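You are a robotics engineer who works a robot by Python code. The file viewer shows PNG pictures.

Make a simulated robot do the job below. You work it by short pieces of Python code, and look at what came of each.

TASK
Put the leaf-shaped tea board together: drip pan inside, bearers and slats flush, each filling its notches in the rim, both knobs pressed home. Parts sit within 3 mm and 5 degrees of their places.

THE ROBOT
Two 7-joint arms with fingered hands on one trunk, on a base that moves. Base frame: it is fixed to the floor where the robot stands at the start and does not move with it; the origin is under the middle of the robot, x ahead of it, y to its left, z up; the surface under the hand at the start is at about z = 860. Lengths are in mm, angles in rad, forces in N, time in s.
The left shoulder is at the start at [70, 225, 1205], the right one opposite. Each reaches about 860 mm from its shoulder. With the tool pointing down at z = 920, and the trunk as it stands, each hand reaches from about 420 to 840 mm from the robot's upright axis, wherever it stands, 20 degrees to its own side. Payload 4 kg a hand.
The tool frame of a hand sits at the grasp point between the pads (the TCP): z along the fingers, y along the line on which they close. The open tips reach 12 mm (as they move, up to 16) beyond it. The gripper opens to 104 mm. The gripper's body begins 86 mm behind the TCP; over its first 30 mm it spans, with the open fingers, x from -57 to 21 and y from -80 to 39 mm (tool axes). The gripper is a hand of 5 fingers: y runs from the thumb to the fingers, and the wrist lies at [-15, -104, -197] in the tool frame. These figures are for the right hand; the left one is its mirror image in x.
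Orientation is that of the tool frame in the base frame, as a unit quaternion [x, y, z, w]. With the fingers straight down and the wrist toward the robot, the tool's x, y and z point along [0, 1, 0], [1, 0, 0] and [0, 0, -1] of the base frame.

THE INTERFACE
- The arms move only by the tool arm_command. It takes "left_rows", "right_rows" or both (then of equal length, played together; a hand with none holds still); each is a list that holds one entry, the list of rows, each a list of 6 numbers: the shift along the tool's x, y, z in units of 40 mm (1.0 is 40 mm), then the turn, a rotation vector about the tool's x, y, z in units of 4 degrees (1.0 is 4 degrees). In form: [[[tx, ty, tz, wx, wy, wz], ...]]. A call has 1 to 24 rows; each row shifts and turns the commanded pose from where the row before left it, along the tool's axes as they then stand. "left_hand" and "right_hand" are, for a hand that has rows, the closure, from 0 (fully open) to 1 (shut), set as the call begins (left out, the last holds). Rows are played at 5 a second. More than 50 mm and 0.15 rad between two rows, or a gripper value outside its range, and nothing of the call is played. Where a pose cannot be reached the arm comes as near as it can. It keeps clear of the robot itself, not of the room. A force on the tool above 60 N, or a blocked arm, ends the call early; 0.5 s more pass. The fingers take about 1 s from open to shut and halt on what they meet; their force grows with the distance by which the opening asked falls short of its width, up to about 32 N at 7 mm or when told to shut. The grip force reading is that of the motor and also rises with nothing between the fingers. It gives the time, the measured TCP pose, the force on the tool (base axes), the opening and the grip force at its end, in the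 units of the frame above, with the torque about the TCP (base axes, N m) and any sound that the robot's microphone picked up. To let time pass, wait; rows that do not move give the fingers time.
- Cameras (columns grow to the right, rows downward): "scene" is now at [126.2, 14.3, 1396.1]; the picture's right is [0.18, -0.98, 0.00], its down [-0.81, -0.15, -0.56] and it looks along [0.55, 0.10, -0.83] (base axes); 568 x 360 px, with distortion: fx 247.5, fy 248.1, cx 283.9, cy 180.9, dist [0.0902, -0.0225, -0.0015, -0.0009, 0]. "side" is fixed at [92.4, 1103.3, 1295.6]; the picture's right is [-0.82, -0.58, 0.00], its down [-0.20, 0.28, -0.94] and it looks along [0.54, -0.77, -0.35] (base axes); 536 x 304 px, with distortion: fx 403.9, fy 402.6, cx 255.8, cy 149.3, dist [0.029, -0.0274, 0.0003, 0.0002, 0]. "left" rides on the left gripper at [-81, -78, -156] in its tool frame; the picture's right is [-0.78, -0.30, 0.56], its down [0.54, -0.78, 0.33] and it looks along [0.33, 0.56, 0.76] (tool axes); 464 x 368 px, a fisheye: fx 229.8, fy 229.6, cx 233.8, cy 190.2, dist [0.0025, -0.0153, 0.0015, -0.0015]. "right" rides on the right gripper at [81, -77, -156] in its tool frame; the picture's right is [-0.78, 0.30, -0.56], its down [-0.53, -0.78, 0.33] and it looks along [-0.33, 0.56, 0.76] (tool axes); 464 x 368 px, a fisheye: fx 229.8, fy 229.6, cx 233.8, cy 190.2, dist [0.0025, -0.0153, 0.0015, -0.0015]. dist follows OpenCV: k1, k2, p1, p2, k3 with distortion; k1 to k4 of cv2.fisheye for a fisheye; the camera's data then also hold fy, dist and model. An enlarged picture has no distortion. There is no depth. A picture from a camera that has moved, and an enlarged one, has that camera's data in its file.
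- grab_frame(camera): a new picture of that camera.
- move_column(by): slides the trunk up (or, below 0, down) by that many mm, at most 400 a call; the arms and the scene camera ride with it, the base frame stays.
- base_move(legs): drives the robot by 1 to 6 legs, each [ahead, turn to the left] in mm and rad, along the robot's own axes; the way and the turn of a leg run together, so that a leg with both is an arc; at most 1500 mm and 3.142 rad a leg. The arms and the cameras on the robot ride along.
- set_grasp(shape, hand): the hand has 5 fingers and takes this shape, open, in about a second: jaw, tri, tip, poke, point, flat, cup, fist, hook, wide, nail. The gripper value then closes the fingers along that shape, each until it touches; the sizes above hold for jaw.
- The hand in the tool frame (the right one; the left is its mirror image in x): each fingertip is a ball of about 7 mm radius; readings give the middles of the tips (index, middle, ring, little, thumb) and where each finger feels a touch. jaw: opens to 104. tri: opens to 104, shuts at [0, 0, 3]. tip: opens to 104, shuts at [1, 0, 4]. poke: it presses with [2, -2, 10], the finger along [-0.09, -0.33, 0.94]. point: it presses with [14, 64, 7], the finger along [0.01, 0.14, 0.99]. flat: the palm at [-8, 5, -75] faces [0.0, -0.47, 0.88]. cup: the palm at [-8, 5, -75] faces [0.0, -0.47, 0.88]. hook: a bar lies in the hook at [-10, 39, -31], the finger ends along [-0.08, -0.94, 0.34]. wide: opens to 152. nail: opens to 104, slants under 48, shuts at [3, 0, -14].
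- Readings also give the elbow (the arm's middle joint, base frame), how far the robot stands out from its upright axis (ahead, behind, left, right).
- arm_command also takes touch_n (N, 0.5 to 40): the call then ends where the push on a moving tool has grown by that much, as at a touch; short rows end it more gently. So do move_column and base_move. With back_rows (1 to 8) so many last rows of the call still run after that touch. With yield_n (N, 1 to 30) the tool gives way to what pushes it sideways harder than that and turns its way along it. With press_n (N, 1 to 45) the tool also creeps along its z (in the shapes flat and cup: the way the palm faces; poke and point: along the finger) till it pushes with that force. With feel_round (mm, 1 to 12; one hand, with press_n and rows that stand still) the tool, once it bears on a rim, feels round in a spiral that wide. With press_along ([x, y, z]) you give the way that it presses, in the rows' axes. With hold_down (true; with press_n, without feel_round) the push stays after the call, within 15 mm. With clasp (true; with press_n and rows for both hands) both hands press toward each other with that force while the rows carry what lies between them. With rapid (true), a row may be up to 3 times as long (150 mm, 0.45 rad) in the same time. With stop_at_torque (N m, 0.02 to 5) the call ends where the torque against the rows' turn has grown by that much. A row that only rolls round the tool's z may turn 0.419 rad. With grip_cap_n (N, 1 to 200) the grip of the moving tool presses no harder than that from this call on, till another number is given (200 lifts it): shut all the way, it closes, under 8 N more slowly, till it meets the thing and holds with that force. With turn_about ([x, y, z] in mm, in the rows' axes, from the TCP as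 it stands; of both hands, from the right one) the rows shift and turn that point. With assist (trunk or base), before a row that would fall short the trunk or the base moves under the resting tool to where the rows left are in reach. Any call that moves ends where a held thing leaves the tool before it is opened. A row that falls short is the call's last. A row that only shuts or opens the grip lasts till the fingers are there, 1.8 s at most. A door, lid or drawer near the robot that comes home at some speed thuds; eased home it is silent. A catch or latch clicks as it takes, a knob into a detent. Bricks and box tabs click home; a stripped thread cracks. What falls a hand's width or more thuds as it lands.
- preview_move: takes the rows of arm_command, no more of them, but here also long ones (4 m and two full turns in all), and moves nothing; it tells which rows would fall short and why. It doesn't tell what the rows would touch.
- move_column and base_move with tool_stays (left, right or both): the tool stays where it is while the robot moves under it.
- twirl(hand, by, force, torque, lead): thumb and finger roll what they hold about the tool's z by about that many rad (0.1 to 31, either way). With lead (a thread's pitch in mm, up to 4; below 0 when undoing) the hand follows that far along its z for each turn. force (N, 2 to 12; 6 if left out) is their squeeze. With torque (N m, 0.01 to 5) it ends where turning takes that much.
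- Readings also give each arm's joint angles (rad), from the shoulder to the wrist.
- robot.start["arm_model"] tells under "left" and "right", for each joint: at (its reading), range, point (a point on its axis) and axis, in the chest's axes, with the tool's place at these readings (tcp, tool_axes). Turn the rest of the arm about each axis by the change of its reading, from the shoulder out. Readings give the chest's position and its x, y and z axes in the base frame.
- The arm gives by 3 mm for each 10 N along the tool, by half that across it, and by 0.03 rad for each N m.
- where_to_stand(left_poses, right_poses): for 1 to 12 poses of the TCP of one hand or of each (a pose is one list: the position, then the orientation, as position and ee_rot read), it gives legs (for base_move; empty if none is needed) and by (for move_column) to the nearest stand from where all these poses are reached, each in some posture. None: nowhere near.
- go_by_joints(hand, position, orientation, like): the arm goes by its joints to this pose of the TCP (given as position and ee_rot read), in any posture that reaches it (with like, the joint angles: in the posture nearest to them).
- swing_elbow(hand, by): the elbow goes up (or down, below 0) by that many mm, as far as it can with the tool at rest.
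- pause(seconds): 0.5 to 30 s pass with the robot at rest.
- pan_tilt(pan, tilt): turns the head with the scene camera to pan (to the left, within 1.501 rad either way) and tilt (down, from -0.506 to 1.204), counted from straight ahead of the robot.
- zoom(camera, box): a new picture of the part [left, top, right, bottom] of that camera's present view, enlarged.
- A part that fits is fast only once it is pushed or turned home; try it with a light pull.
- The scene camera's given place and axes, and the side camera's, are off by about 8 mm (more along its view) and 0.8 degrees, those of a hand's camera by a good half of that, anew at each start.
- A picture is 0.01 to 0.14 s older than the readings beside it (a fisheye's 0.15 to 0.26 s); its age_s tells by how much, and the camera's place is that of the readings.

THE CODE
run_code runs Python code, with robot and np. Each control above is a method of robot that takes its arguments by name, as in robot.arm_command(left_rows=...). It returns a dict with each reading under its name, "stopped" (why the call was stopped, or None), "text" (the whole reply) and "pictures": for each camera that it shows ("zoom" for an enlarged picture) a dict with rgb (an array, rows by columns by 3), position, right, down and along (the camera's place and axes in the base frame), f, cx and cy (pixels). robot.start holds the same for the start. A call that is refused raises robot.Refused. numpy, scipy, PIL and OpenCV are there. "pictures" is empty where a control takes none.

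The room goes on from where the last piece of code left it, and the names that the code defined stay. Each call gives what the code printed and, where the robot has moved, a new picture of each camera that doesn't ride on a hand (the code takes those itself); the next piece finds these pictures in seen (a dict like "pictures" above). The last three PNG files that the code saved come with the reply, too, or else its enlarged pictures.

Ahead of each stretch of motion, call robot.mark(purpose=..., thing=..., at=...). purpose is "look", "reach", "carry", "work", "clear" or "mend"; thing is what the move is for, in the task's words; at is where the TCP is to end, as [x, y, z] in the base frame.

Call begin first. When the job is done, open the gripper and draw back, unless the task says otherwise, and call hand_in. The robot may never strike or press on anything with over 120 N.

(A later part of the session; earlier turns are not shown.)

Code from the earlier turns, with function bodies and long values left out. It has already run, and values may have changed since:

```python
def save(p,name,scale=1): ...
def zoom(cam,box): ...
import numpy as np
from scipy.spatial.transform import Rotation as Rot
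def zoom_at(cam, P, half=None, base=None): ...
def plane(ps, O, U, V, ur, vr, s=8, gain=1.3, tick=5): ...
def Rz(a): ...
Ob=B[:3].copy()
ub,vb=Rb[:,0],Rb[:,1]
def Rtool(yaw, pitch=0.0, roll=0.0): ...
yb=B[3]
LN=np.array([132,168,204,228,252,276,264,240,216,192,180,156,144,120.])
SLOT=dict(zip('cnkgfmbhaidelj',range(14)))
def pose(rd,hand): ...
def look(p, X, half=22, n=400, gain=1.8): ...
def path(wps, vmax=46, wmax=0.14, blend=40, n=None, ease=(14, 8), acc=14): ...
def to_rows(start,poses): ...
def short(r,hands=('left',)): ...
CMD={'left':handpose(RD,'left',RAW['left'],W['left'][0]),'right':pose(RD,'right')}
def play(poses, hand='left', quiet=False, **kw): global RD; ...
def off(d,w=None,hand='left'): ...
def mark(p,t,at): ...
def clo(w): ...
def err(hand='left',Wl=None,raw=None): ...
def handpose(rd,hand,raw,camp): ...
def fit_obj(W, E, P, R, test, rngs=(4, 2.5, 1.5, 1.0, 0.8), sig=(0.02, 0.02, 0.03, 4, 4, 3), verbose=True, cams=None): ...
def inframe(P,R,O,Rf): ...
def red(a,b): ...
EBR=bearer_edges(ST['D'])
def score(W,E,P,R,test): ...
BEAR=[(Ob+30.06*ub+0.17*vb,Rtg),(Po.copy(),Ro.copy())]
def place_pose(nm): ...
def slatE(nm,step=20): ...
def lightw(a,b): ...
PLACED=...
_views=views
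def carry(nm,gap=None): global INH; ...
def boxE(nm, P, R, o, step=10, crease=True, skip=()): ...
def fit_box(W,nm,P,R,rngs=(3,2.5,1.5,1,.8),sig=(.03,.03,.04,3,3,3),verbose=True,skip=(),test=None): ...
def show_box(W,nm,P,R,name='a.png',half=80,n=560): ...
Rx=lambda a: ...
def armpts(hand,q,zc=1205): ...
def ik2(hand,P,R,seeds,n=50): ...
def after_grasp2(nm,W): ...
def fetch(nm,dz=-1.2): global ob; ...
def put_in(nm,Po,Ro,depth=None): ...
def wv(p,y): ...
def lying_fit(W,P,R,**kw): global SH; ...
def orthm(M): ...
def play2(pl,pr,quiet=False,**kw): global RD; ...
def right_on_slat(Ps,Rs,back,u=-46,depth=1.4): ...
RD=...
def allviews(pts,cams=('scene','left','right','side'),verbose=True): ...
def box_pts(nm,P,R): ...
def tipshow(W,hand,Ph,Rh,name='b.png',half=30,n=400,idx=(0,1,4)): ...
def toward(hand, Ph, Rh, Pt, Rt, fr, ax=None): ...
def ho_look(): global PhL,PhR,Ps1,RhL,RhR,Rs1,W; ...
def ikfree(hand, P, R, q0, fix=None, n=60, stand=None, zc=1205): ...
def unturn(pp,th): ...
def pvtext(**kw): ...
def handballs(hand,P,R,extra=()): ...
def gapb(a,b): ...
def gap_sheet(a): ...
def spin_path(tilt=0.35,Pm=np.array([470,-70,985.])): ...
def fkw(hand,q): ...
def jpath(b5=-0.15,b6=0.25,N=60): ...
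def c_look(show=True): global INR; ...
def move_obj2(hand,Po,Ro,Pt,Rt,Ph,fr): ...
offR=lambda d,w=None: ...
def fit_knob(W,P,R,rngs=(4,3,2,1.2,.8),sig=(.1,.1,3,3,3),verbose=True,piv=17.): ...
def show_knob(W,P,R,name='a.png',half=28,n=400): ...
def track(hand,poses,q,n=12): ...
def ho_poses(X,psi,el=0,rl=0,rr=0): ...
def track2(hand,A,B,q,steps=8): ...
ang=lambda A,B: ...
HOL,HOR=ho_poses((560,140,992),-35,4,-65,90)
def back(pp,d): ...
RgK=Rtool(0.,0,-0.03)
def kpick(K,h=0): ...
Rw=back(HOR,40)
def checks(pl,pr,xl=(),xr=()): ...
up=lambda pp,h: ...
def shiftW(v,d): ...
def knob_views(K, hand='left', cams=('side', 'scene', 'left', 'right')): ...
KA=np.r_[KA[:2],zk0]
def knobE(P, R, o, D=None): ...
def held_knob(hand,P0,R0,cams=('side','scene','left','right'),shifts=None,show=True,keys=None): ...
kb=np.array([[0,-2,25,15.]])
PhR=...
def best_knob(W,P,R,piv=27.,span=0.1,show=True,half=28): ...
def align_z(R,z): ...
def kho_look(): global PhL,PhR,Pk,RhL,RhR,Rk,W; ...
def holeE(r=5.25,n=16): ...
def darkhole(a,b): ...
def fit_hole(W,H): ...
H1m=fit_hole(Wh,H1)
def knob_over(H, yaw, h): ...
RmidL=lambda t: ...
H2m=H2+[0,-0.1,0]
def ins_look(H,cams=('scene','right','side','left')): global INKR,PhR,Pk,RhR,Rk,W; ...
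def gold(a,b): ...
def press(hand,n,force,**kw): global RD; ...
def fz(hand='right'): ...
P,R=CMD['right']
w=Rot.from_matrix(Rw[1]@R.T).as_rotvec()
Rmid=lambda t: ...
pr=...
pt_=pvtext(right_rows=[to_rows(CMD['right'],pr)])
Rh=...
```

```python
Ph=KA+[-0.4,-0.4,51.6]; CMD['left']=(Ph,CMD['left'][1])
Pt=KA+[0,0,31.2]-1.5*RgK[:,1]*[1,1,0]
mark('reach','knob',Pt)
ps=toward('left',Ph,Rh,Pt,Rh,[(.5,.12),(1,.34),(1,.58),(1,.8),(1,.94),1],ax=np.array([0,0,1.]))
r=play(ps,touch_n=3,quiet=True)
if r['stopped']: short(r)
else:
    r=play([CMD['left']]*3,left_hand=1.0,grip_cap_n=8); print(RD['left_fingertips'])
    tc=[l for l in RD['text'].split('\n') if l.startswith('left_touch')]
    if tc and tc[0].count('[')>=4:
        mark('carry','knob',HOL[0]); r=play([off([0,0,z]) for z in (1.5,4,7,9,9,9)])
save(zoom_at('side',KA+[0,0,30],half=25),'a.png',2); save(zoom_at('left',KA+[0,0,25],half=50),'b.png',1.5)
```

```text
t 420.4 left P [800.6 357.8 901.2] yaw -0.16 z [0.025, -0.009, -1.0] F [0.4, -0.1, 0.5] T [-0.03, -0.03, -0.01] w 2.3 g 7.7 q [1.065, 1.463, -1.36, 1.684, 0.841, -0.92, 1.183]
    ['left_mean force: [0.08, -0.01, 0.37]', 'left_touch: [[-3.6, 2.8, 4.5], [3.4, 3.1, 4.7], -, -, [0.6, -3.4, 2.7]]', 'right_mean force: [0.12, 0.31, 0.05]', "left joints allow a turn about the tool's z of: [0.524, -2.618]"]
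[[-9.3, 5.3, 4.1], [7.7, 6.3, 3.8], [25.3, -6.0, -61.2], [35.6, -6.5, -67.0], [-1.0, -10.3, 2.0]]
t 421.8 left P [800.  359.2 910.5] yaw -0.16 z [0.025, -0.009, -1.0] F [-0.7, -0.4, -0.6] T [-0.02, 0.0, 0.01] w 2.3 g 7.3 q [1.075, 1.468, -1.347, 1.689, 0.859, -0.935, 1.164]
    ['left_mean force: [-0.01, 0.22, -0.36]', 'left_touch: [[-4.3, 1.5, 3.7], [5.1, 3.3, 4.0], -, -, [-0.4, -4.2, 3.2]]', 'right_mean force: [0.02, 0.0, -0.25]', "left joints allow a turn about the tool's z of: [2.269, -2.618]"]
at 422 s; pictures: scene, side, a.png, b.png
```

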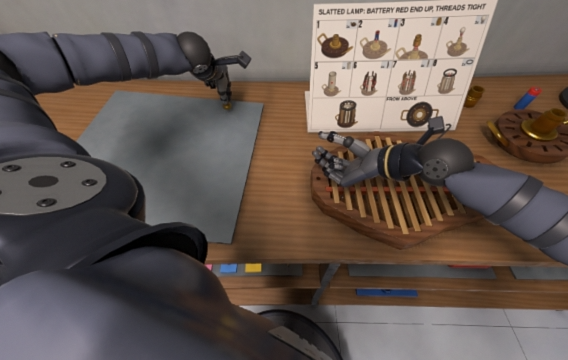

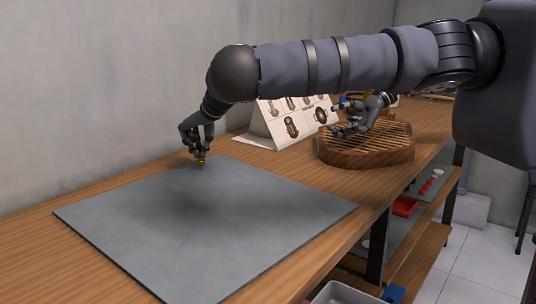

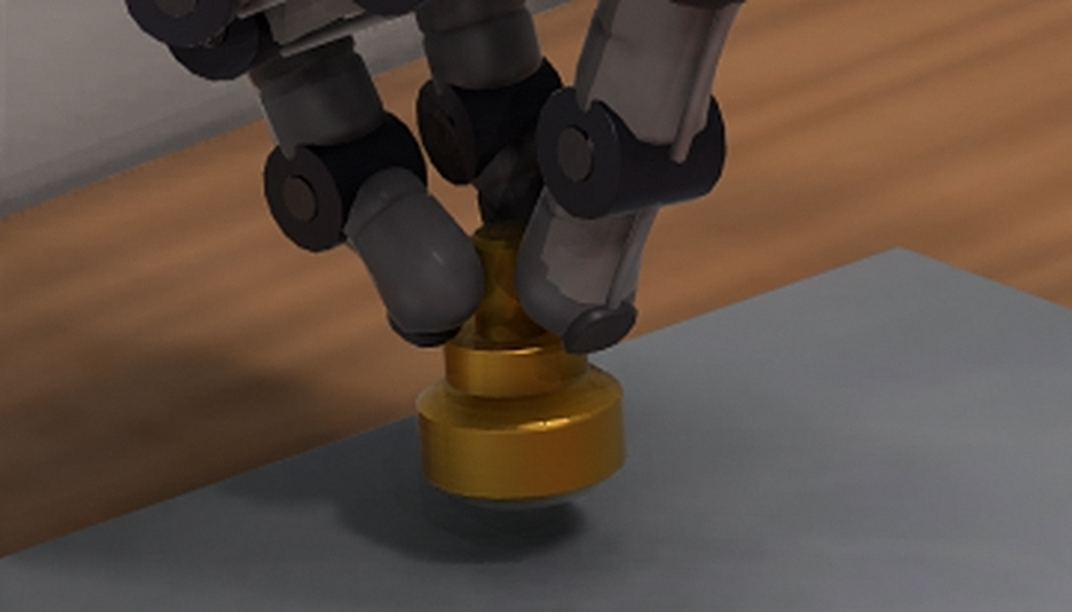

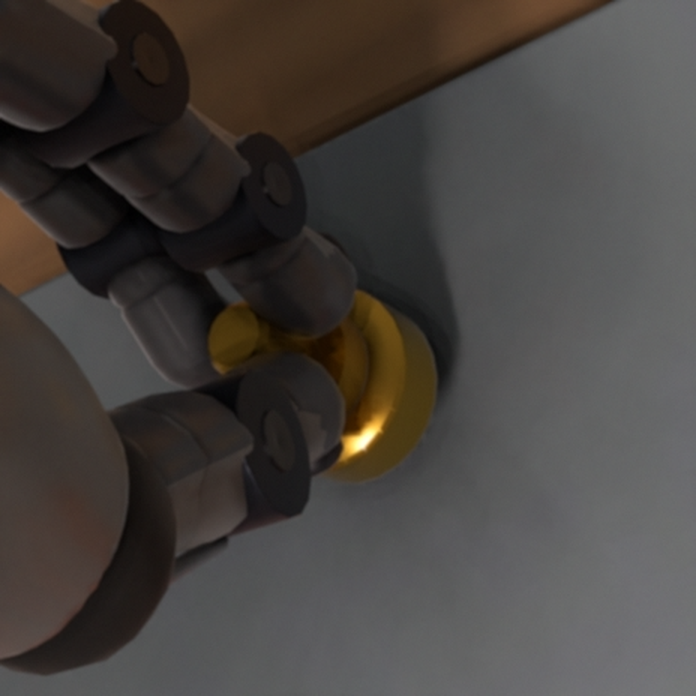

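```python
P,R=CMD['left']; w=Rot.from_matrix(HOL[1]@R.T).as_rotvec(); Rmid=lambda t:Rot.from_rotvec(w*t).as_matrix()@R
pl=path([(P,R),(P+[-8,-6,45],Rmid(0.04)),(HOL[0]-55*HOL[1][:,2],Rmid(0.88)),HOL],blend=[35,40],ease=(10,6),vmax=44,wmax=0.135,acc=12); print(len(pl))
checks(pl,[CMD['right']]*len(pl),xl=kb); pt_=pvtext(left_rows=[to_rows(CMD['left'],pl)]); print(pt_)
if pt_==['every row is in reach']:
    r=play(pl+[pl[-1]]*4)
    Pk,Rk=HOL[0]+HOL[1]@[0,0,31.5],HOL[1]@Rx(np.pi)
    W=held_knob('left',Pk,Rk); err('left',W['left']); err('right',W['right'])
    PhL,RhL=handpose(RD,'left',None,W['left'][0]); PhR,RhR=handpose(RD,'right',None,W['right'][0])
    Pk,Rk=best_knob(W,PhL+RhL@[0,0,31.5],RhL@Rx(np.pi))
    print('in left',(Pk-PhL)@RhL,Rk[:,2]@RhL,'in right',(Pk-PhR)@RhR,Rk[:,2]@RhR)
```

```text
16
gap hands [215, 224, 236, 245, 236, 223, 198, 172, 148, 123, 100, 76, 50, 26, 11, 6]
sheet 90 146 [127, 126, 125, 125, 125]
low L [878, 899, 916, 922, 927, 933, 939, 945, 952, 957, 956, 955, 953, 949, 946, 945]
low R [938, 938, 938, 938, 938, 938, 938, 938, 938, 938, 938, 938, 938, 938, 938, 938]
['every row is in reach']
t 425.9 left P [579.8 168.2 997.6] yaw -27.73 z [-0.574, -0.817, -0.061] F [0.1, 0.6, -1.7] T [0.02, -0.03, -0.01] w 2.2 g 8.2 q [0.951, 1.513, -1.274, 1.888, 2.4, -0.796, 1.232]
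    ['left_mean force: [-0.23, 0.22, -0.59]', 'left_touch: [[-4.5, 2.1, 3.2], [4.9, 3.9, 5.2], -, -, [0.0, -4.3, 3.3]]', 'right_mean force: [-0.03, -0.04, 0.2]', "left joints allow a turn about the tool's z of: [0.349, -1.92]"]
read-cmd [2.18 3.03 3.45] [-0.54  0.12 -0.11]  cam-cmd [-0.73  2.35  3.81] [-0.49  0.14  0.02]
read-cmd [-0.67  1.66  4.99] [0.06 0.47 0.17]  cam-cmd [-3.39  1.65  5.14] [0.11 0.57 0.29]
  fit {'side': (22, 16, 0.15), 'scene': (25, 18, 0.1), 'left': (16, 14, -0.0), 'right': (24, 19, 0.0)} cost 67.6
in left [ 1.23 -1.41 32.01] [-0.01  0.07 -1.  ] in right [ 0.26  0.29 39.29] [0.05 0.07 1.  ]
at 426 s; pictures: scene, side, a.png
```

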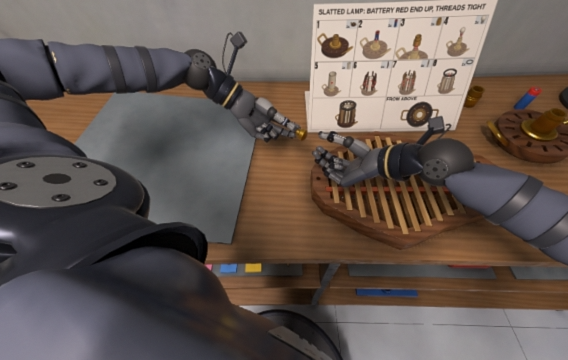

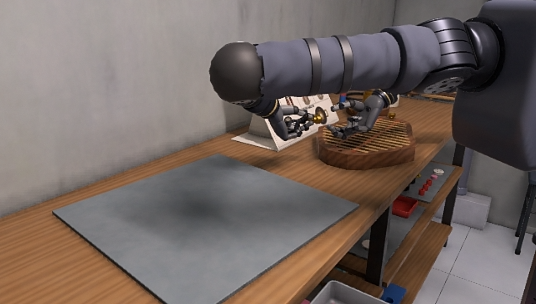

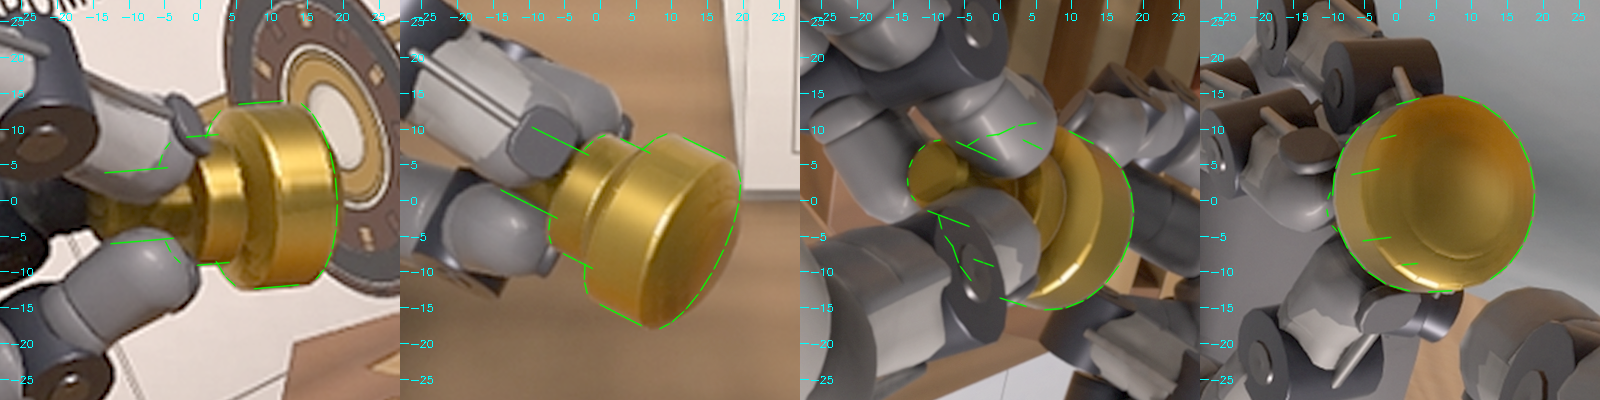

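```python
CMD['right']=(PhR,CMD['right'][1])
Rt=align_z(RhR,Rk[:,2]); Pt=Pk+2.2*Rk[:,2]-0.7*Rt[:,1]-0.4*Rt[:,0]
mark('reach','knob',Pt)
ps=toward('right',PhR,RhR,Pt,Rt,[(.35,.12),(.7,.33),(1,.55),(1,.75),(1,.9),1])
r=play(ps+[ps[-1]]*3,hand='right',touch_n=2.5,quiet=True)
if r['stopped']: short(r,('right',))
kho_look(); hm=(Pk+6.5*Rk[:,2]-PhR)@RhR
if abs(hm[0])<2 and abs(hm[1]-1)<2 and 2.8<hm[2]<5.6:
    r=play([offR(RhR@[0.6*hm[0],0.6*(hm[1]-1),0])]*4,hand='right',right_hand=1.0,grip_cap_n=24); print(RD['right_fingertips']); kho_look()
```

```text
read-cmd [ 0.73 -0.07 -0.84] [0.27 0.51 0.39]  cam-cmd [ 0.17  0.34 -0.61] [0.27 0.61 0.37]
  fit {'side': (18, 13, 0.19), 'scene': (22, 19, 0.08), 'left': (16, 14, 0.01), 'right': (24, 19, -0.07)} cost 60.9
moved [0.08 0.06 0.08] in right [ 0.49  0.   -2.48] [-0.01  0.01  1.  ] head middle [0.45 0.04 4.02]
t 430.3 right P [559.7 143.4 997.1] yaw 127.67 z [0.606, 0.796, 0.003] F [0.3, -0.4, 0.2] T [-0.03, 0.0, 0.02] w 18.1 g 23.8 q [1.29, 0.176, -1.58, 1.634, -1.689, 0.614, -0.188]
    ['left_mean force: [-0.08, -0.04, -0.02]', 'left_touch: [[-4.0, 1.1, 3.3], [4.9, 2.9, 5.9], -, -, [0.1, -3.8, 3.3]]', 'right_mean force: [0.15, 0.45, -0.39]', 'right_touch: [[6.7, 11.9, 3.2], [-7.9, 11.1, 3.1], -, -, [-0.1, -13.4, 2.5]]', "right joints allow a turn about the tool's z of: [4.538, -0.698]"]
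[[9.6, 15.7, 3.2], [-10.1, 13.2, 3.4], [-24.5, -7.0, -61.2], [-35.9, -7.7, -67.4], [-0.3, -17.3, 2.9]]
read-cmd [ 1.31 -0.7  -0.92] [0.25 0.44 0.32]  cam-cmd [ 0.16  0.31 -0.78] [0.22 0.65 0.37]
  fit {'side': (15, 8, 0.02), 'scene': (19, 16, 0.04), 'left': (12, 12, 0.03), 'right': (19, 15, 0.01)} cost 47.0
moved [0.05 0.09 0.01] in right [ 0.19  0.4  -2.35] [-0.02 -0.02  1.  ] head middle [0.03 0.29 4.15]
at 430 s; pictures: scene, side, a.png
```

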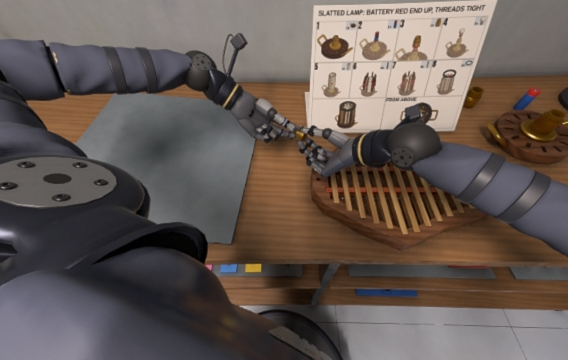

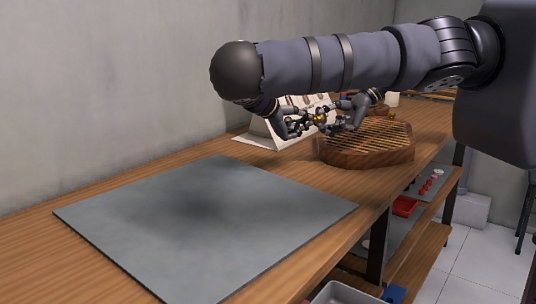

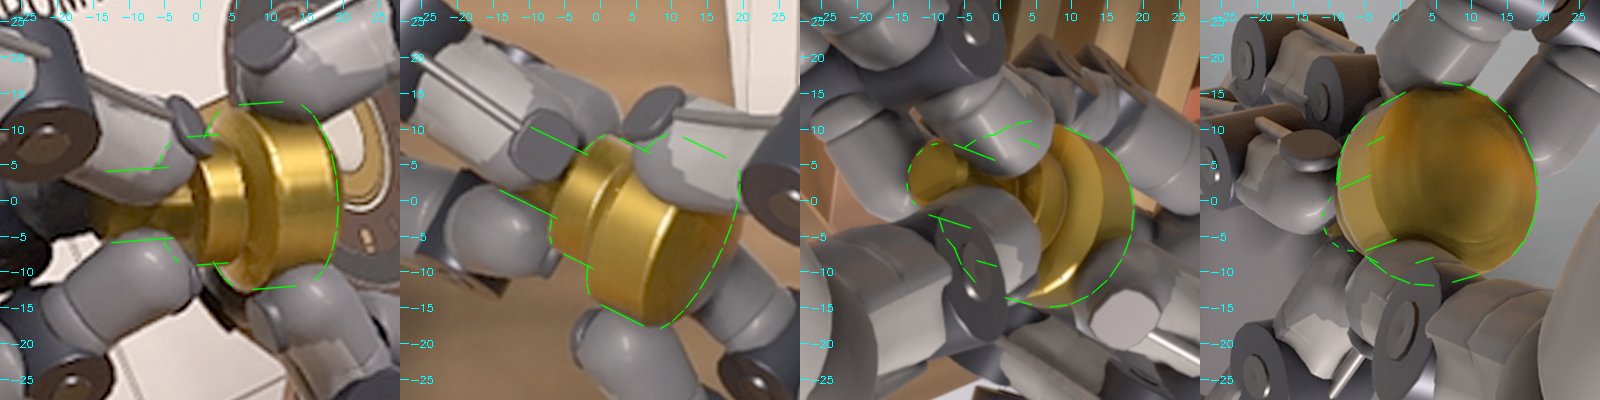

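```python
CMD['left']=(PhL,CMD['left'][1]); zL=-Rk[:,2]; P,R=CMD['left']
Pend=P-85*zL+[0,15,15]; mark('clear','knob',Pend)
pl=[(P,R)]*2+path([(P,R),(P-35*zL,R),(Pend,R)],blend=[20],ease=(3,8),vmax=30,acc=8)
r=play(pl+[pl[-1]]*3,left_hand=clo(40),quiet=True); short(r,('right',))
kho_look(); INKR=((Pk-PhR)@RhR,RhR.T@Rk); print('peg tip in right',(Pk+33*Rk[:,2]-PhR)@RhR)
CMD['right']=(PhR,CMD['right'][1])
for yaw in (-10,0,15):
    I1=knob_over(H1m,yaw,6)
    P,R=CMD['right']; w=Rot.from_matrix(I1[1]@R.T).as_rotvec(); Rmid=lambda t:Rot.from_rotvec(w*t).as_matrix()@R
    pr=path([(P,R),(np.array([520,105,990.]),Rmid(0.5)),(I1[0]+[0,0,22],Rmid(0.97)),I1],blend=[60,15],ease=(12,6),vmax=46,wmax=0.146,acc=14)
    print(yaw,len(pr)); checks([CMD['left']]*len(pr),pr,xr=np.array([[0,1,22,9.]]))
    print(pvtext(right_rows=[to_rows(CMD['right'],pr+[(I1[0]-[0,0,42],I1[1])])]),track2('right',CMD['right'],I1,RD['right_joint angles'],steps=12))
```

```text
t 433.9 right P [560.  143.2 996.8] yaw 138.21 z [0.604, 0.797, 0.001] F [0.7, 0.3, 1.2] T [-0.02, -0.03, 0.0] w 17.5 g 23.9 q [1.29, 0.176, -1.58, 1.632, -1.688, 0.614, -0.19]
    ['left_mean force: [-0.12, -0.05, 0.01]', 'right_mean force: [-0.21, -0.07, 0.07]', 'right_touch: [[7.3, 11.3, 3.2], [-5.9, 11.6, 3.9], -, -, [-1.7, -12.7, 3.0]]', "left joints allow a turn about the tool's z of: [0.349, -1.396]"]
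read-cmd [ 1.61 -0.9  -1.22] [0.19 0.54 0.42]  cam-cmd [ 0.36 -0.17 -0.76] [0.35 0.62 0.36]
  fit {'side': (27, 22, 0.01), 'scene': (22, 19, -0.08), 'left': (23, 20, 0.04), 'right': (20, 13, -0.1)} cost 67.0
moved [ 0.05 -0.23 -0.4 ] in right [-0.07  0.83 -2.23] [-0. -0.  1.] head middle [-0.09  0.81  4.27]
peg tip in right [-0.14  0.7  30.77]
-10 20
gap hands [76, 80, 86, 93, 101, 108, 116, 124, 132, 137, 140, 141, 143, 145, 143, 139, 134, 132, 128, 127]
sheet 128 128 [128, 128, 128, 128, 128]
low L [966, 966, 966, 966, 966, 966, 966, 966, 966, 966, 966, 966, 966, 966, 966, 966, 966, 966, 966, 966]
low R [948, 948, 948, 949, 951, 953, 955, 958, 962, 964, 960, 956, 951, 947, 943, 939, 936, 931, 917, 911]
['every row is in reach'] (array([ 1.74, -0.11, -1.91,  1.75, -2.17,  1.13, -1.52]), np.float64(0.28936966996430735), np.float64(0.6845136693492954), np.float64(1129.9736013399158))
0 21
gap hands [76, 80, 85, 92, 99, 106, 114, 121, 129, 135, 138, 140, 142, 144, 141, 137, 133, 129, 127, 126, 125]
sheet 128 127 [128, 128, 128, 128, 128]
low L [966, 966, 966, 966, 966, 966, 966, 966, 966, 966, 966, 966, 966, 966, 966, 966, 966, 966, 966, 966, 966]
low R [948, 947, 948, 948, 950, 952, 954, 957, 960, 963, 963, 959, 954, 950, 946, 942, 939, 935, 930, 916, 911]
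['every row is in reach'] (array([ 1.71, -0.05, -1.89,  1.76, -2.18,  1.03, -1.71]), np.float64(0.3472077770661534), np.float64(0.6764332069885906), np.float64(1128.212884209968))
15 22
gap hands [76, 79, 85, 91, 98, 104, 112, 119, 126, 133, 137, 140, 141, 141, 137, 133, 129, 125, 123, 122, 123, 122]
sheet 128 127 [128, 128, 128, 128, 128]
low L [966, 966, 966, 966, 966, 966, 966, 966, 966, 966, 966, 966, 966, 966, 966, 966, 966, 966, 966, 966, 966, 966]
low R [947, 947, 947, 947, 949, 950, 952, 955, 958, 961, 964, 962, 957, 953, 949, 946, 942, 939, 935, 930, 916, 911]
['every row is in reach'] (array([ 1.65,  0.02, -1.85,  1.75, -2.13,  0.89, -2.06]), np.float64(0.4224560805773317), np.float64(0.6632647701650889), np.float64(1125.1595126133857))
at 434 s; pictures: scene, side, a.png
```

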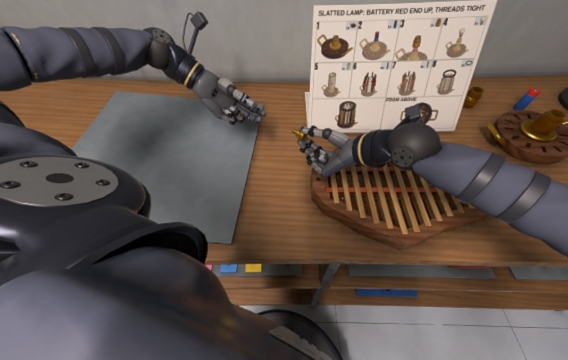

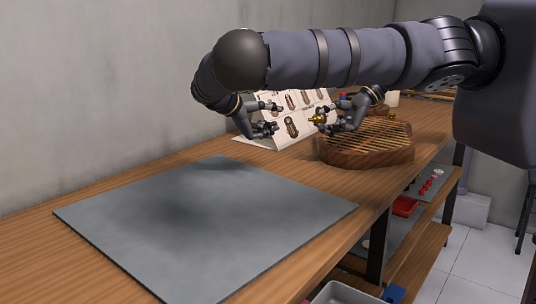

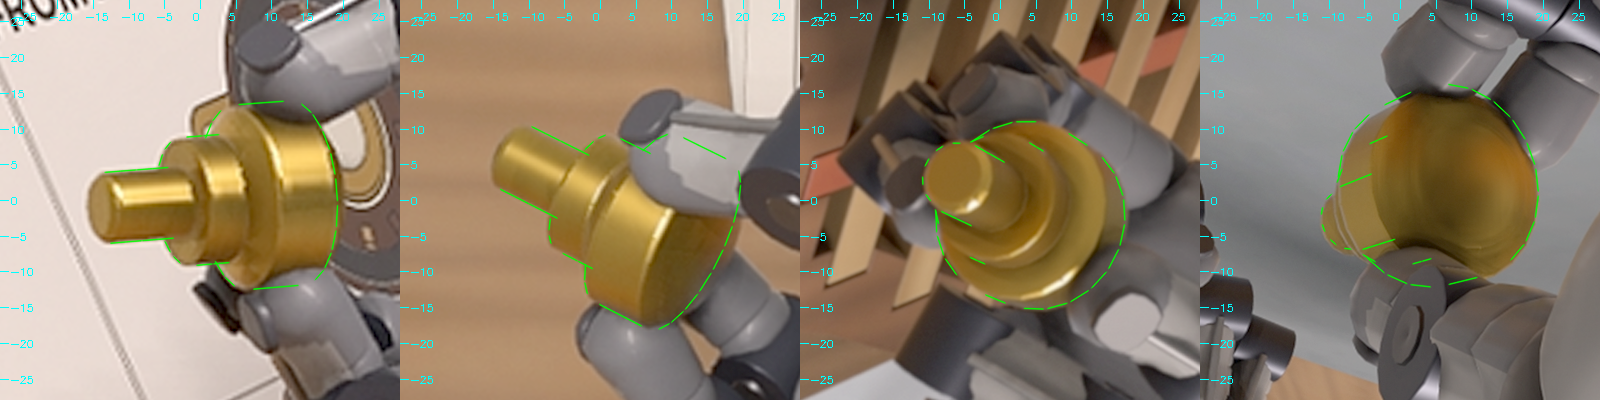

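```python
I1=knob_over(H1m,0,6)
P,R=CMD['right']; w=Rot.from_matrix(I1[1]@R.T).as_rotvec(); Rmid=lambda t:Rot.from_rotvec(w*t).as_matrix()@R
pr=path([(P,R),(np.array([520,105,990.]),Rmid(0.5)),(I1[0]+[0,0,22],Rmid(0.97)),I1],blend=[60,15],ease=(12,6),vmax=46,wmax=0.146,acc=14)
mark('carry','knob',I1[0]-[0,0,19])
r=play(pr+[pr[-1]]*3,hand='right')
P0k,R0k=ins_look(H1m)
for c in W:
    try: fit_hole({c:W[c]},H1m)
    except Exception as e: print(c,'-')
```

```text
t 438.8 right P [505.8 107.  943. ] yaw 0.08 z [-0.008, 0.003, -1.0] F [0.3, -0.1, 0.1] T [0.01, 0.03, -0.01] w 17.3 g 23.9 q [1.595, -0.03, -1.796, 1.744, -2.22, 1.119, -1.806]
    ['left_mean force: [0.21, -0.01, 0.35]', 'right_mean force: [0.12, 0.05, 0.1]', 'right_touch: [[7.3, 10.6, 4.6], [-6.0, 10.5, 3.1], -, -, [1.0, -12.8, 1.6]]', "right joints allow a turn about the tool's z of: [1.047, -0.698]"]
read-cmd [ 0.67 -0.91  0.44] [0.04 0.71 0.08]  cam-cmd [-0.93 -0.42 -0.73] [-0.02  0.62  0.17]
by the hand: tip [-1.26 -0.43  5.26] axis [-0.011, -0.0, -1.0]
  fit {'scene': (12, 10, -0.0), 'right': (22, 17, 0.06), 'side': (22, 14, 0.03), 'left': (16, 12, -0.07)} cost 56.2
by the fit: tip [-2.03 -0.02  4.79] axis [-0.018, -0.011, -1.0] head face [-1.44  0.36 37.78]
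{'scene': 6} [ 0.48 -0.53  5.68] 0.061503718090662574
{'right': 9} [ 0.05 -1.81  7.  ] 0.12193345828966073
{'side': 16} [ 0.45 -0.81  5.37] 0.09069311085409026
{'left': 16} [-0.   -0.15  5.23] 0.058563631246531855
at 439 s; pictures: scene, side, a.png
```

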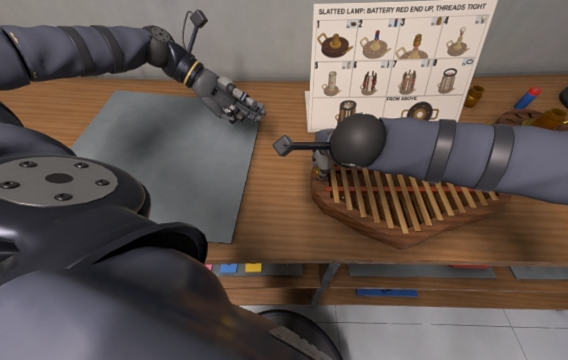

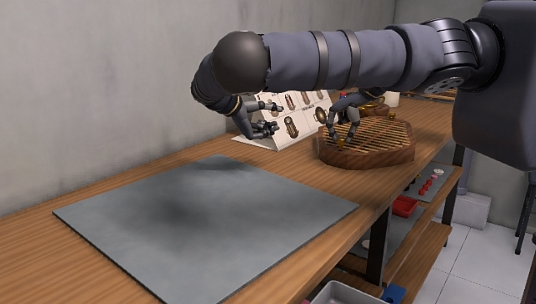

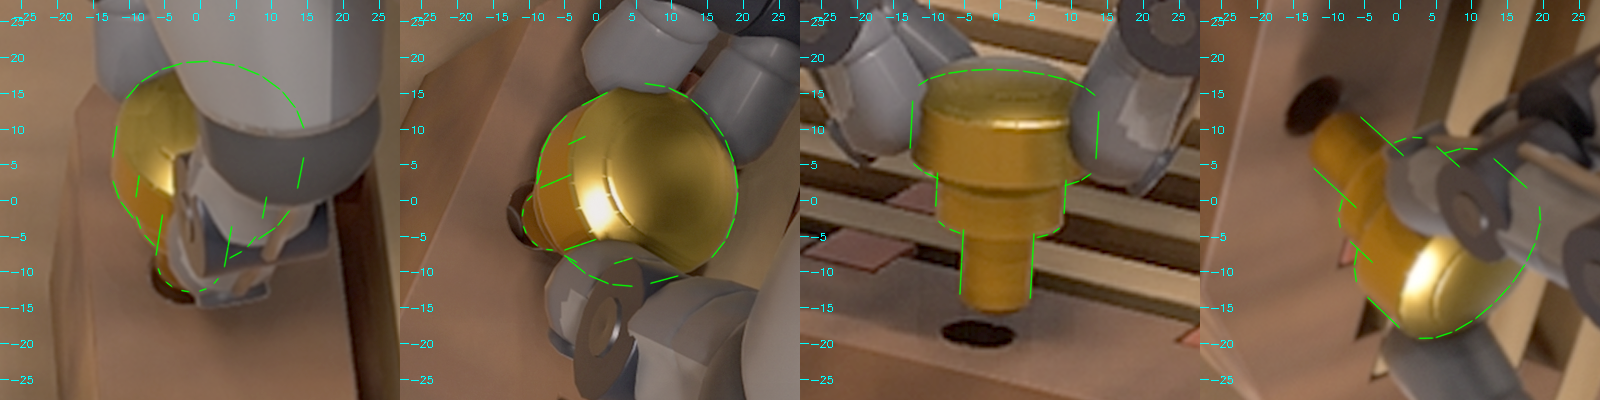

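```python
wk=np.cross(np.array([-0.014,-0.005,-1.]),[0,0,-1.]); d=np.array([1.25,-0.15,0])
mark('work','knob',PhR+[1.3,0,-18])
ps=[offR(d+[0,0,-1],wk),offR(d+[0,0,-2.5],wk)]+[offR(d+[0,0,-z],wk) for z in (4,5.5,7.5,10,12,13.5,15,16.5)]
z0=pose(RD,'right')[0][2]
r=play(ps,hand='right',touch_n=6); print('went down',z0-pose(RD,'right')[0][2])
P0k,R0k=ins_look(H1m)
```

```text
t 441.7 right P [509.6 107.3 930.4] yaw 0.16 z [0.006, 0.011, -1.0] F [-0.4, 1.2, 1.5] T [-0.01, 0.04, 0.02] w 17.8 g 23.8 q [1.571, -0.026, -1.815, 1.738, -2.265, 1.096, -1.785]
STOPPED: stopped in row 10 (right hand): the force on the tool changed by as much as was asked; the commanded pose now lies on the row's line, as far along as the tool got
    ['right_touch: [[7.2, 11.2, 3.4], [-6.3, 10.7, 3.1], -, -, [0.2, -12.8, 2.1]]', "right joints allow a turn about the tool's z of: [1.047, -0.698]", "stopped in row 10 (right hand): the force on the tool changed by as much as was asked; the commanded pose now lies on the row's line, as far along as the tool got"]
went down 12.600000000000023
read-cmd [ 0.67 -0.91  0.44] [0.04 0.71 0.09]  cam-cmd [-3.02 -0.79 -0.51] [0.03 0.61 0.11]
by the hand: tip [ 0.89 -0.21 -7.11] axis [0.004, 0.009, -1.0]
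  fit {'scene': (9, 9, 0.12), 'right': (19, 15, 0.05), 'side': (21, 15, -0.01), 'left': (12, 10, -0.05)} cost 45.1
by the fit: tip [-0.09 -0.49 -7.28] axis [-0.017, -0.012, -1.0] head face [ 0.45 -0.09 25.71]
at 442 s; pictures: scene, side, a.png
```

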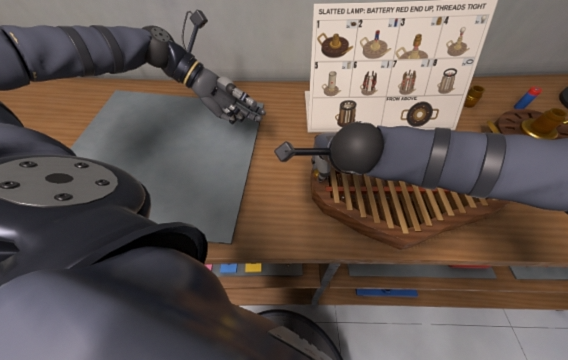

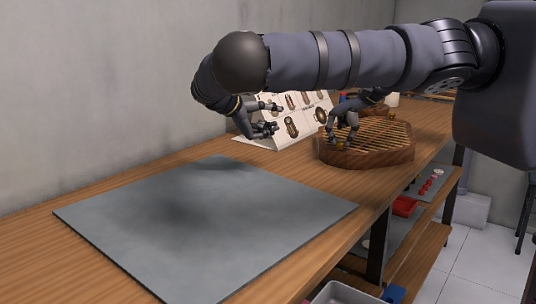

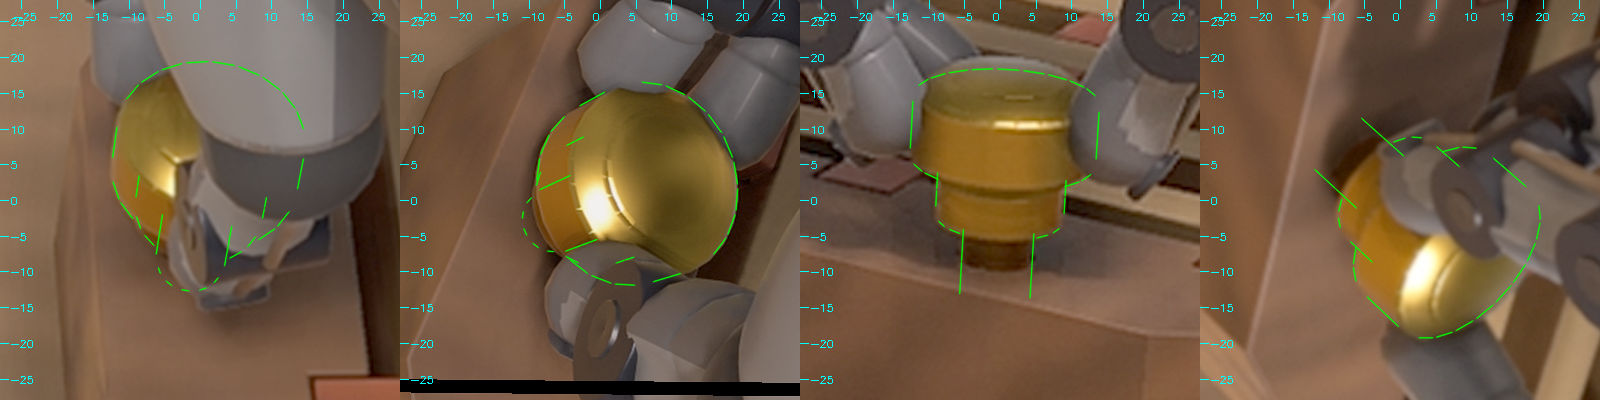

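```python
r=press('right',11,24); print(RD['right_fingertips'])
P0k,R0k=ins_look(H1m)
```

```text
t 444.0 right P [508.8 108.8 920.4] yaw 0.32 z [0.018, 0.013, -1.0] F [-1.6, 0.8, 23.0] T [-0.03, 0.07, 0.07] w 18.9 g 24.3 q [1.55, -0.031, -1.833, 1.728, -2.3, 1.08, -1.775]
    ['left_mean force: [0.1, -0.09, 0.03]', 'right_mean force: [-1.61, 0.12, 17.44]', 'right_touch: [[6.1, 10.8, 2.7], [-8.9, 9.8, 2.0], -, -, [-0.8, -12.2, 1.9]]', "right joints allow a turn about the tool's z of: [1.047, -0.698]", 'heard: snap']
moved [ -0.8   1.5 -10. ]
[[9.5, 13.8, 3.1], [-12.0, 13.9, 1.4], [-25.2, -4.5, -66.5], [-37.1, -7.3, -71.1], [-0.1, -17.1, 2.1]]
read-cmd [ 0.67 -0.91  0.44] [ 0.12 -0.02  0.25]  cam-cmd [-2.3  -0.9   0.51] [ 0.03 -0.08  0.34]
by the hand: tip [  1.18   1.19 -16.07] axis [0.015, 0.009, -1.0]
  fit {'scene': (7, 7, 0.17), 'right': (20, 16, 0.04), 'side': (17, 12, -0.03), 'left': (10, 9, -0.1)} cost 34.6
by the fit: tip [  0.43  -0.4  -13.01] axis [0.021, -0.007, -1.0] head face [-0.25 -0.17 19.98]
at 444 s; pictures: scene, side, a.png
```

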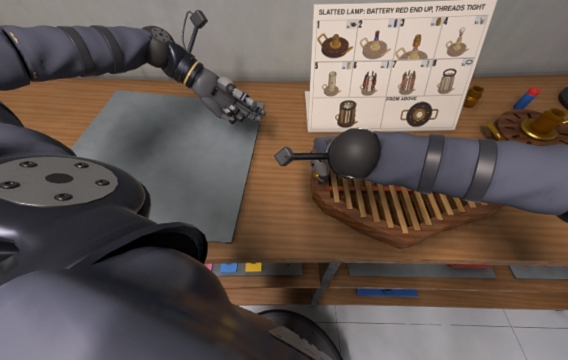

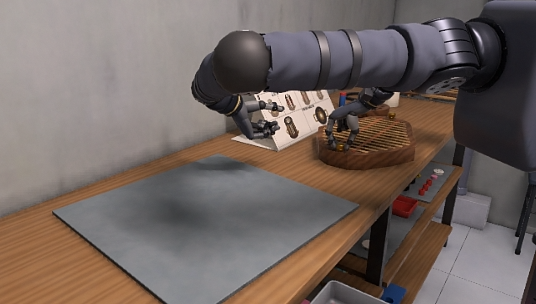

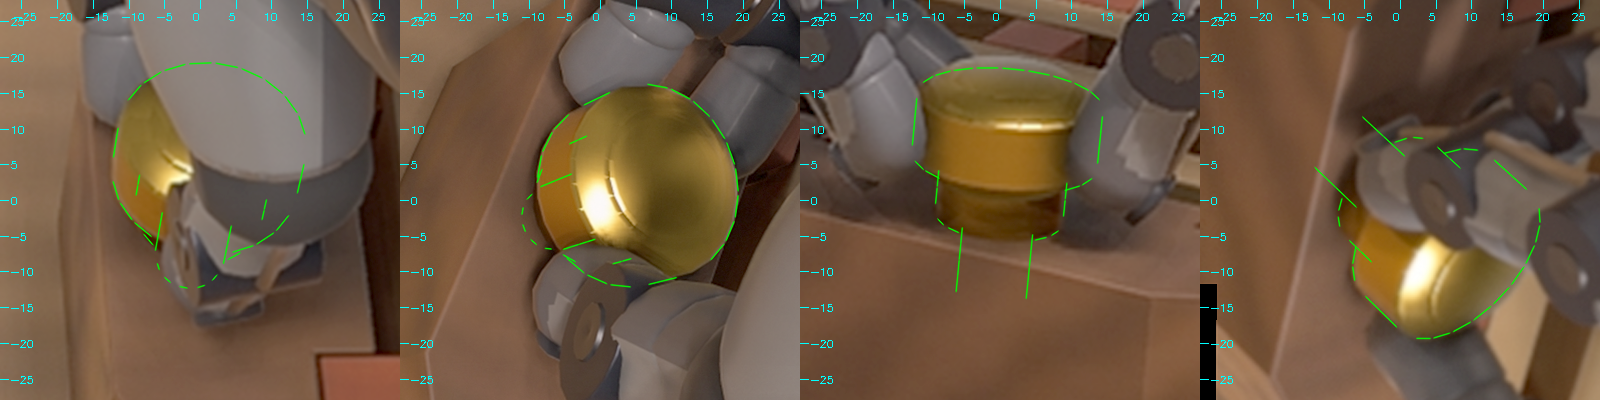

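```python
r=play([offR([0,0,z]) for z in (3,7,11,14,16,16,16)],hand='right',touch_n=26,quiet=True); f=RD['right_contact_force'][2]; print(pose(RD,'right')[0],RD['right_contact_force'],r['stopped'])
if f>-3 and not r['stopped']:
    H=float(np.clip((f+4.5)*min(1.5,16/max(23-f,8))+1.0,2,14)); zz=list(np.linspace(0,H,int(H/1.6)+2)[1:])
    r=play([offR([0,0,z]) for z in zz+[H]*3],hand='right',touch_n=float(f+5.5))
P0k,R0k=ins_look(H1m)
```

```text
[507.3 109.2 923.2] [-1.3, 1.9, 0.0] None
t 447.0 right P [509.5 108.2 925.1] yaw 0.32 z [0.007, 0.013, -1.0] F [-1.1, -0.6, -4.7] T [-0.01, -0.01, -0.02] w 17.1 g 24.4 q [1.513, -0.017, -1.784, 1.735, -2.306, 1.124, -1.819]
    ['left_mean force: [0.34, -0.23, 0.27]', 'right_mean force: [-0.11, 0.37, -4.56]', 'right_touch: [[5.2, 12.2, 3.8], [-6.5, 11.1, 2.7], -, -, [-0.9, -12.4, 1.7]]', "right joints allow a turn about the tool's z of: [1.047, -0.698]"]
read-cmd [  1.37  -1.51 -14.99] [0.12 0.62 0.25]  cam-cmd [ -2.43  -1.79 -16.77] [-0.08  0.58  0.43]
by the hand: tip [  0.69   0.24 -13.24] axis [0.004, 0.007, -1.0]
  fit {'scene': (9, 8, 0.11), 'right': (18, 16, 0.08), 'side': (17, 12, -0.08), 'left': (10, 8, -0.09)} cost 40.1
by the fit: tip [  0.24  -0.13 -12.72] axis [0.001, 0.014, -1.0] head face [ 0.19 -0.58 20.28]
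at 447 s; pictures: scene, side, a.png
```

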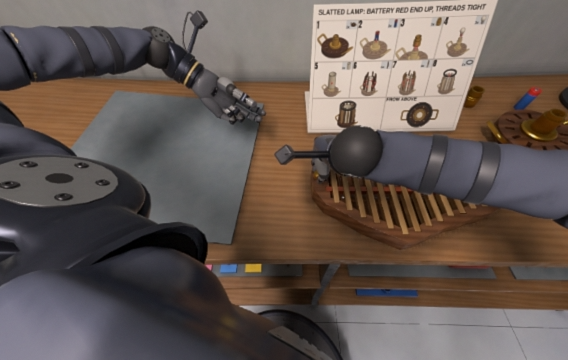

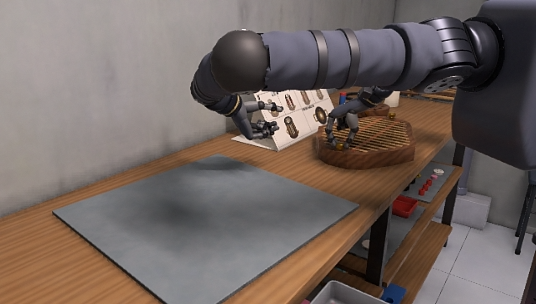

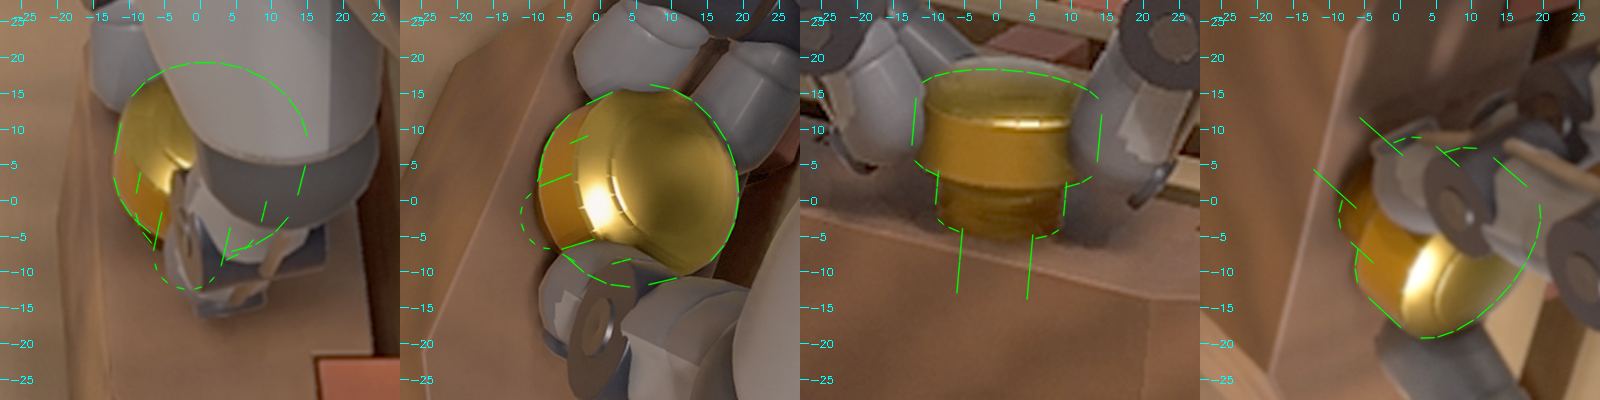

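```python
CMD['right']=(PhR+[0,0,3],CMD['right'][1]); P,R=CMD['right']
Pf,Rf=np.array([385,-290,1070.]),Rtool(np.radians(-40),0,0)
pr=[(P-[0,0,2.5],R)]*2+path([(P-[0,0,2.5],R),(P+[0,0,85],R),(Pf,Rf)],blend=[45],ease=(7,12),vmax=46,wmax=0.14,acc=14)
P,R=CMD['left']; pl=path([(P,R),(P+[-10,70,45],R)],ease=(4,4),vmax=12,acc=3,n=len(pr)); print(len(pr),len(pl))
checks(pl,pr); pt_=pvtext(left_rows=[to_rows(CMD['left'],pl)],right_rows=[to_rows(CMD['right'],pr)]); print(pt_)
if pt_==['every row is in reach']:
    mark('clear','knob',Pf)
    r=play2(pl+[pl[-1]]*3,pr+[pr[-1]]*3,right_hand=clo(60),left_hand=0.0)
```

```text
16 16
gap hands [127, 130, 132, 136, 141, 176, 226, 277, 316, 350, 386, 425, 464, 500, 523, 535]
sheet 129 151 [129, 132, 136, 141, 146]
low L [967, 969, 972, 975, 978, 982, 985, 988, 992, 995, 998, 1002, 1005, 1008, 1010, 1011]
low R [900, 900, 907, 927, 961, 991, 999, 1005, 1011, 1017, 1023, 1030, 1036, 1041, 1045, 1047]
['every row is in reach']
t 450.9 left P [ 617.1  322.3 1056.9] yaw -27.56 z [-0.574, -0.817, -0.062] F [-0.8, -0.3, 0.0] T [0.01, -0.01, -0.02] w 98.1 g 0.1 q [0.942, 1.792, -1.236, 1.667, 2.669, -1.203, 0.915]
t 450.9 right P [ 391.8 -290.5 1075.5] yaw -39.84 z [-0.011, -0.001, -1.0] F [0.6, -0.5, 0.6] T [-0.01, 0.02, -0.01] w 58.7 g 0.0 q [1.759, 0.873, -1.609, 1.866, -1.984, 1.323, -2.054]
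    ['left_mean force: [0.12, 0.05, -0.16]', 'right_mean force: [-0.27, -0.34, 0.08]', "left joints allow a turn about the tool's z of: [1.222, -1.047]", "right joints allow a turn about the tool's z of: [2.618, -0.698]"]
at 451 s; pictures: scene, side
```

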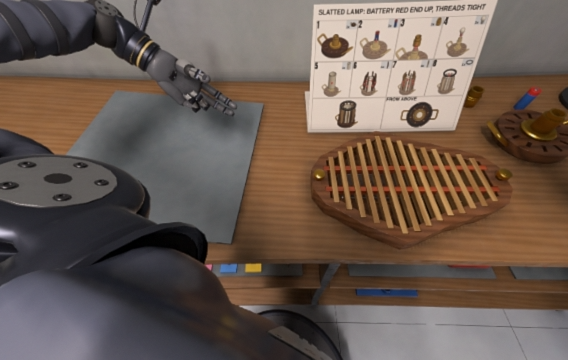

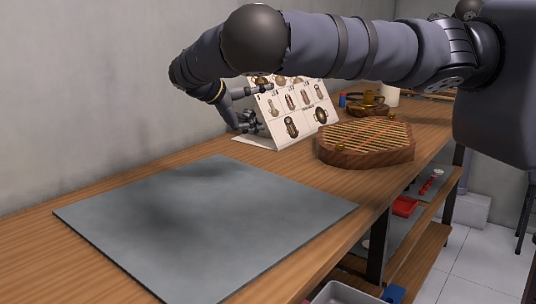

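```python
g=np.array([Ob+u*ub+v*vb+[0,0,z] for u in np.arange(-160,161,40) for v in np.arange(-240,241,30) for z in (0,20)])
W,RAW=_views(g,cams=('scene','side','right','left'),keys=('board',),verbose=True,rngs=(5,4,3,2,1.2,.8))
for k in sorted(PLACED,key=SLOT.get):
    E=slatE(k,12); Ptg,Rtg=place_pose(k); Q,Sx=fit_obj(W,E,Ptg,Rtg,lightw,rngs=(2,1.2,.8),sig=(.02,.02,.02,2,2,3),verbose=False); L=LN[SLOT[k]]/2
    print(SLOT[k]+1,k,int(LN[SLOT[k]]),*inframe(Q,Sx,Ptg,Rtg),'end heights',((Q+np.outer([L,-L],Sx[:,0])-Ptg)[:,2]).round(2),score(W,E,Q,Sx,lightw))
for j in range(2):
    Q=fit_obj(W,EBR,*BEAR[j],red,rngs=(1.5,1,.8),sig=(.01,.003,.005,1,1,1),verbose=False); print('bearer',j,*inframe(*Q,Ob+(30-60*j)*ub,Rz(yb+np.pi/2)))
ims=[]
for H_ in (H1m,H2m):
    Q,Sx,n_=fit_knob(W,H_+[0,0,20],Rx(np.pi),rngs=(2,1.2,.8),sig=(.03,.03,2,2,2),piv=10); print('knob',Q-H_,Sx[:,2])
    ims.append(look(W['side'],H_+[0,0,8],half=25,n=450)[0])
save(plane(W['scene'],Ob,-vb,ub,(-245,245),(-170,170),s=3,tick=0),'a.png'); save(np.hstack(ims),'b.png')
save(zoom('side',[300,80,440,175]),'c.png',2)
```

```text
scene 9 n 44 inl 42 mad 0.046 T [ 0.06 -0.06  0.3 ] [-3.01 -2.16 -0.26]
side 7 n 48 inl 42 mad 0.093 T [0.06 0.05 0.22] [-5.84 -2.65  1.73]
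right 9 n 37 inl 36 mad 0.041 T [-0.11 -0.14  0.23] [-3.51 -0.85 -1.38]
left 4 n 39 inl 35 mad 0.065 T [-0.13  0.13  0.24] [-4.87 -1.98 -2.5 ]
1 c 132 [ 0.32 -0.41  0.21] [-0.36  0.12  0.01] end heights [0.07 0.35] 65
2 n 168 [ 0.26 -0.16  0.19] [-0.13  0.1  -0.2 ] end heights [0.04 0.34] 83
3 k 204 [ 0.26 -0.31  0.21] [-0.63  0.1   0.05] end heights [0.03 0.38] 107
4 g 228 [-0.29 -0.43  0.28] [-1.02  0.04 -0.  ] end heights [0.19 0.37] 124
5 f 252 [ 0.13 -0.05  0.21] [-1.    0.01 -0.  ] end heights [0.19 0.24] 149
6 m 276 [-0.06 -0.09  0.2 ] [-0.83  0.02  0.11] end heights [0.16 0.24] 186
7 b 264 [-0.26  0.11  0.18] [-1.52  0.01 -0.03] end heights [0.15 0.21] 177
8 h 240 [0.13 0.18 0.19] [-1.45  0.02  0.05] end heights [0.15 0.23] 160
9 a 216 [0.15 0.02 0.11] [-0.86  0.04  0.19] end heights [0.03 0.19] 146
10 i 192 [-0.3  -0.18  0.13] [-1.18  0.03  0.02] end heights [0.08 0.18] 130
11 d 180 [0.12 0.26 0.09] [-1.15  0.04  0.08] end heights [0.03 0.16] 124
12 e 156 [ 0.08 -0.09  0.03] [-1.31  0.08  0.06] end heights [-0.08  0.14] 109
13 l 144 [-0.13 -0.   -0.02] [-1.6   0.06 -0.2 ] end heights [-0.09  0.06] 97
14 j 120 [-0.02 -0.13 -0.11] [-1.13  0.09 -0.08] end heights [-0.21 -0.02] 84
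bearer 0 [-0.63 -0.12 -0.08] [ 0.27 -0.03 -0.02]
bearer 1 [0.3  0.05 0.07] [ 1.03  0.02 -0.1 ]
  fit {'scene': (25, 17, 0.03), 'side': (20, 13, -0.02), 'left': (21, 14, 0.03)} cost 65.5
knob [ 1.05 -0.93 20.28] [-0.01  0.01 -1.  ]
  fit {'scene': (23, 20, 0.03), 'side': (27, 11, 0.06), 'right': (25, 24, -0.0), 'left': (25, 12, -0.23)} cost 103.8
knob [ 0.27 -0.77 20.08] [ 0.    0.03 -1.  ]
at 451 s; pictures: a.png, b.png, c.png
```

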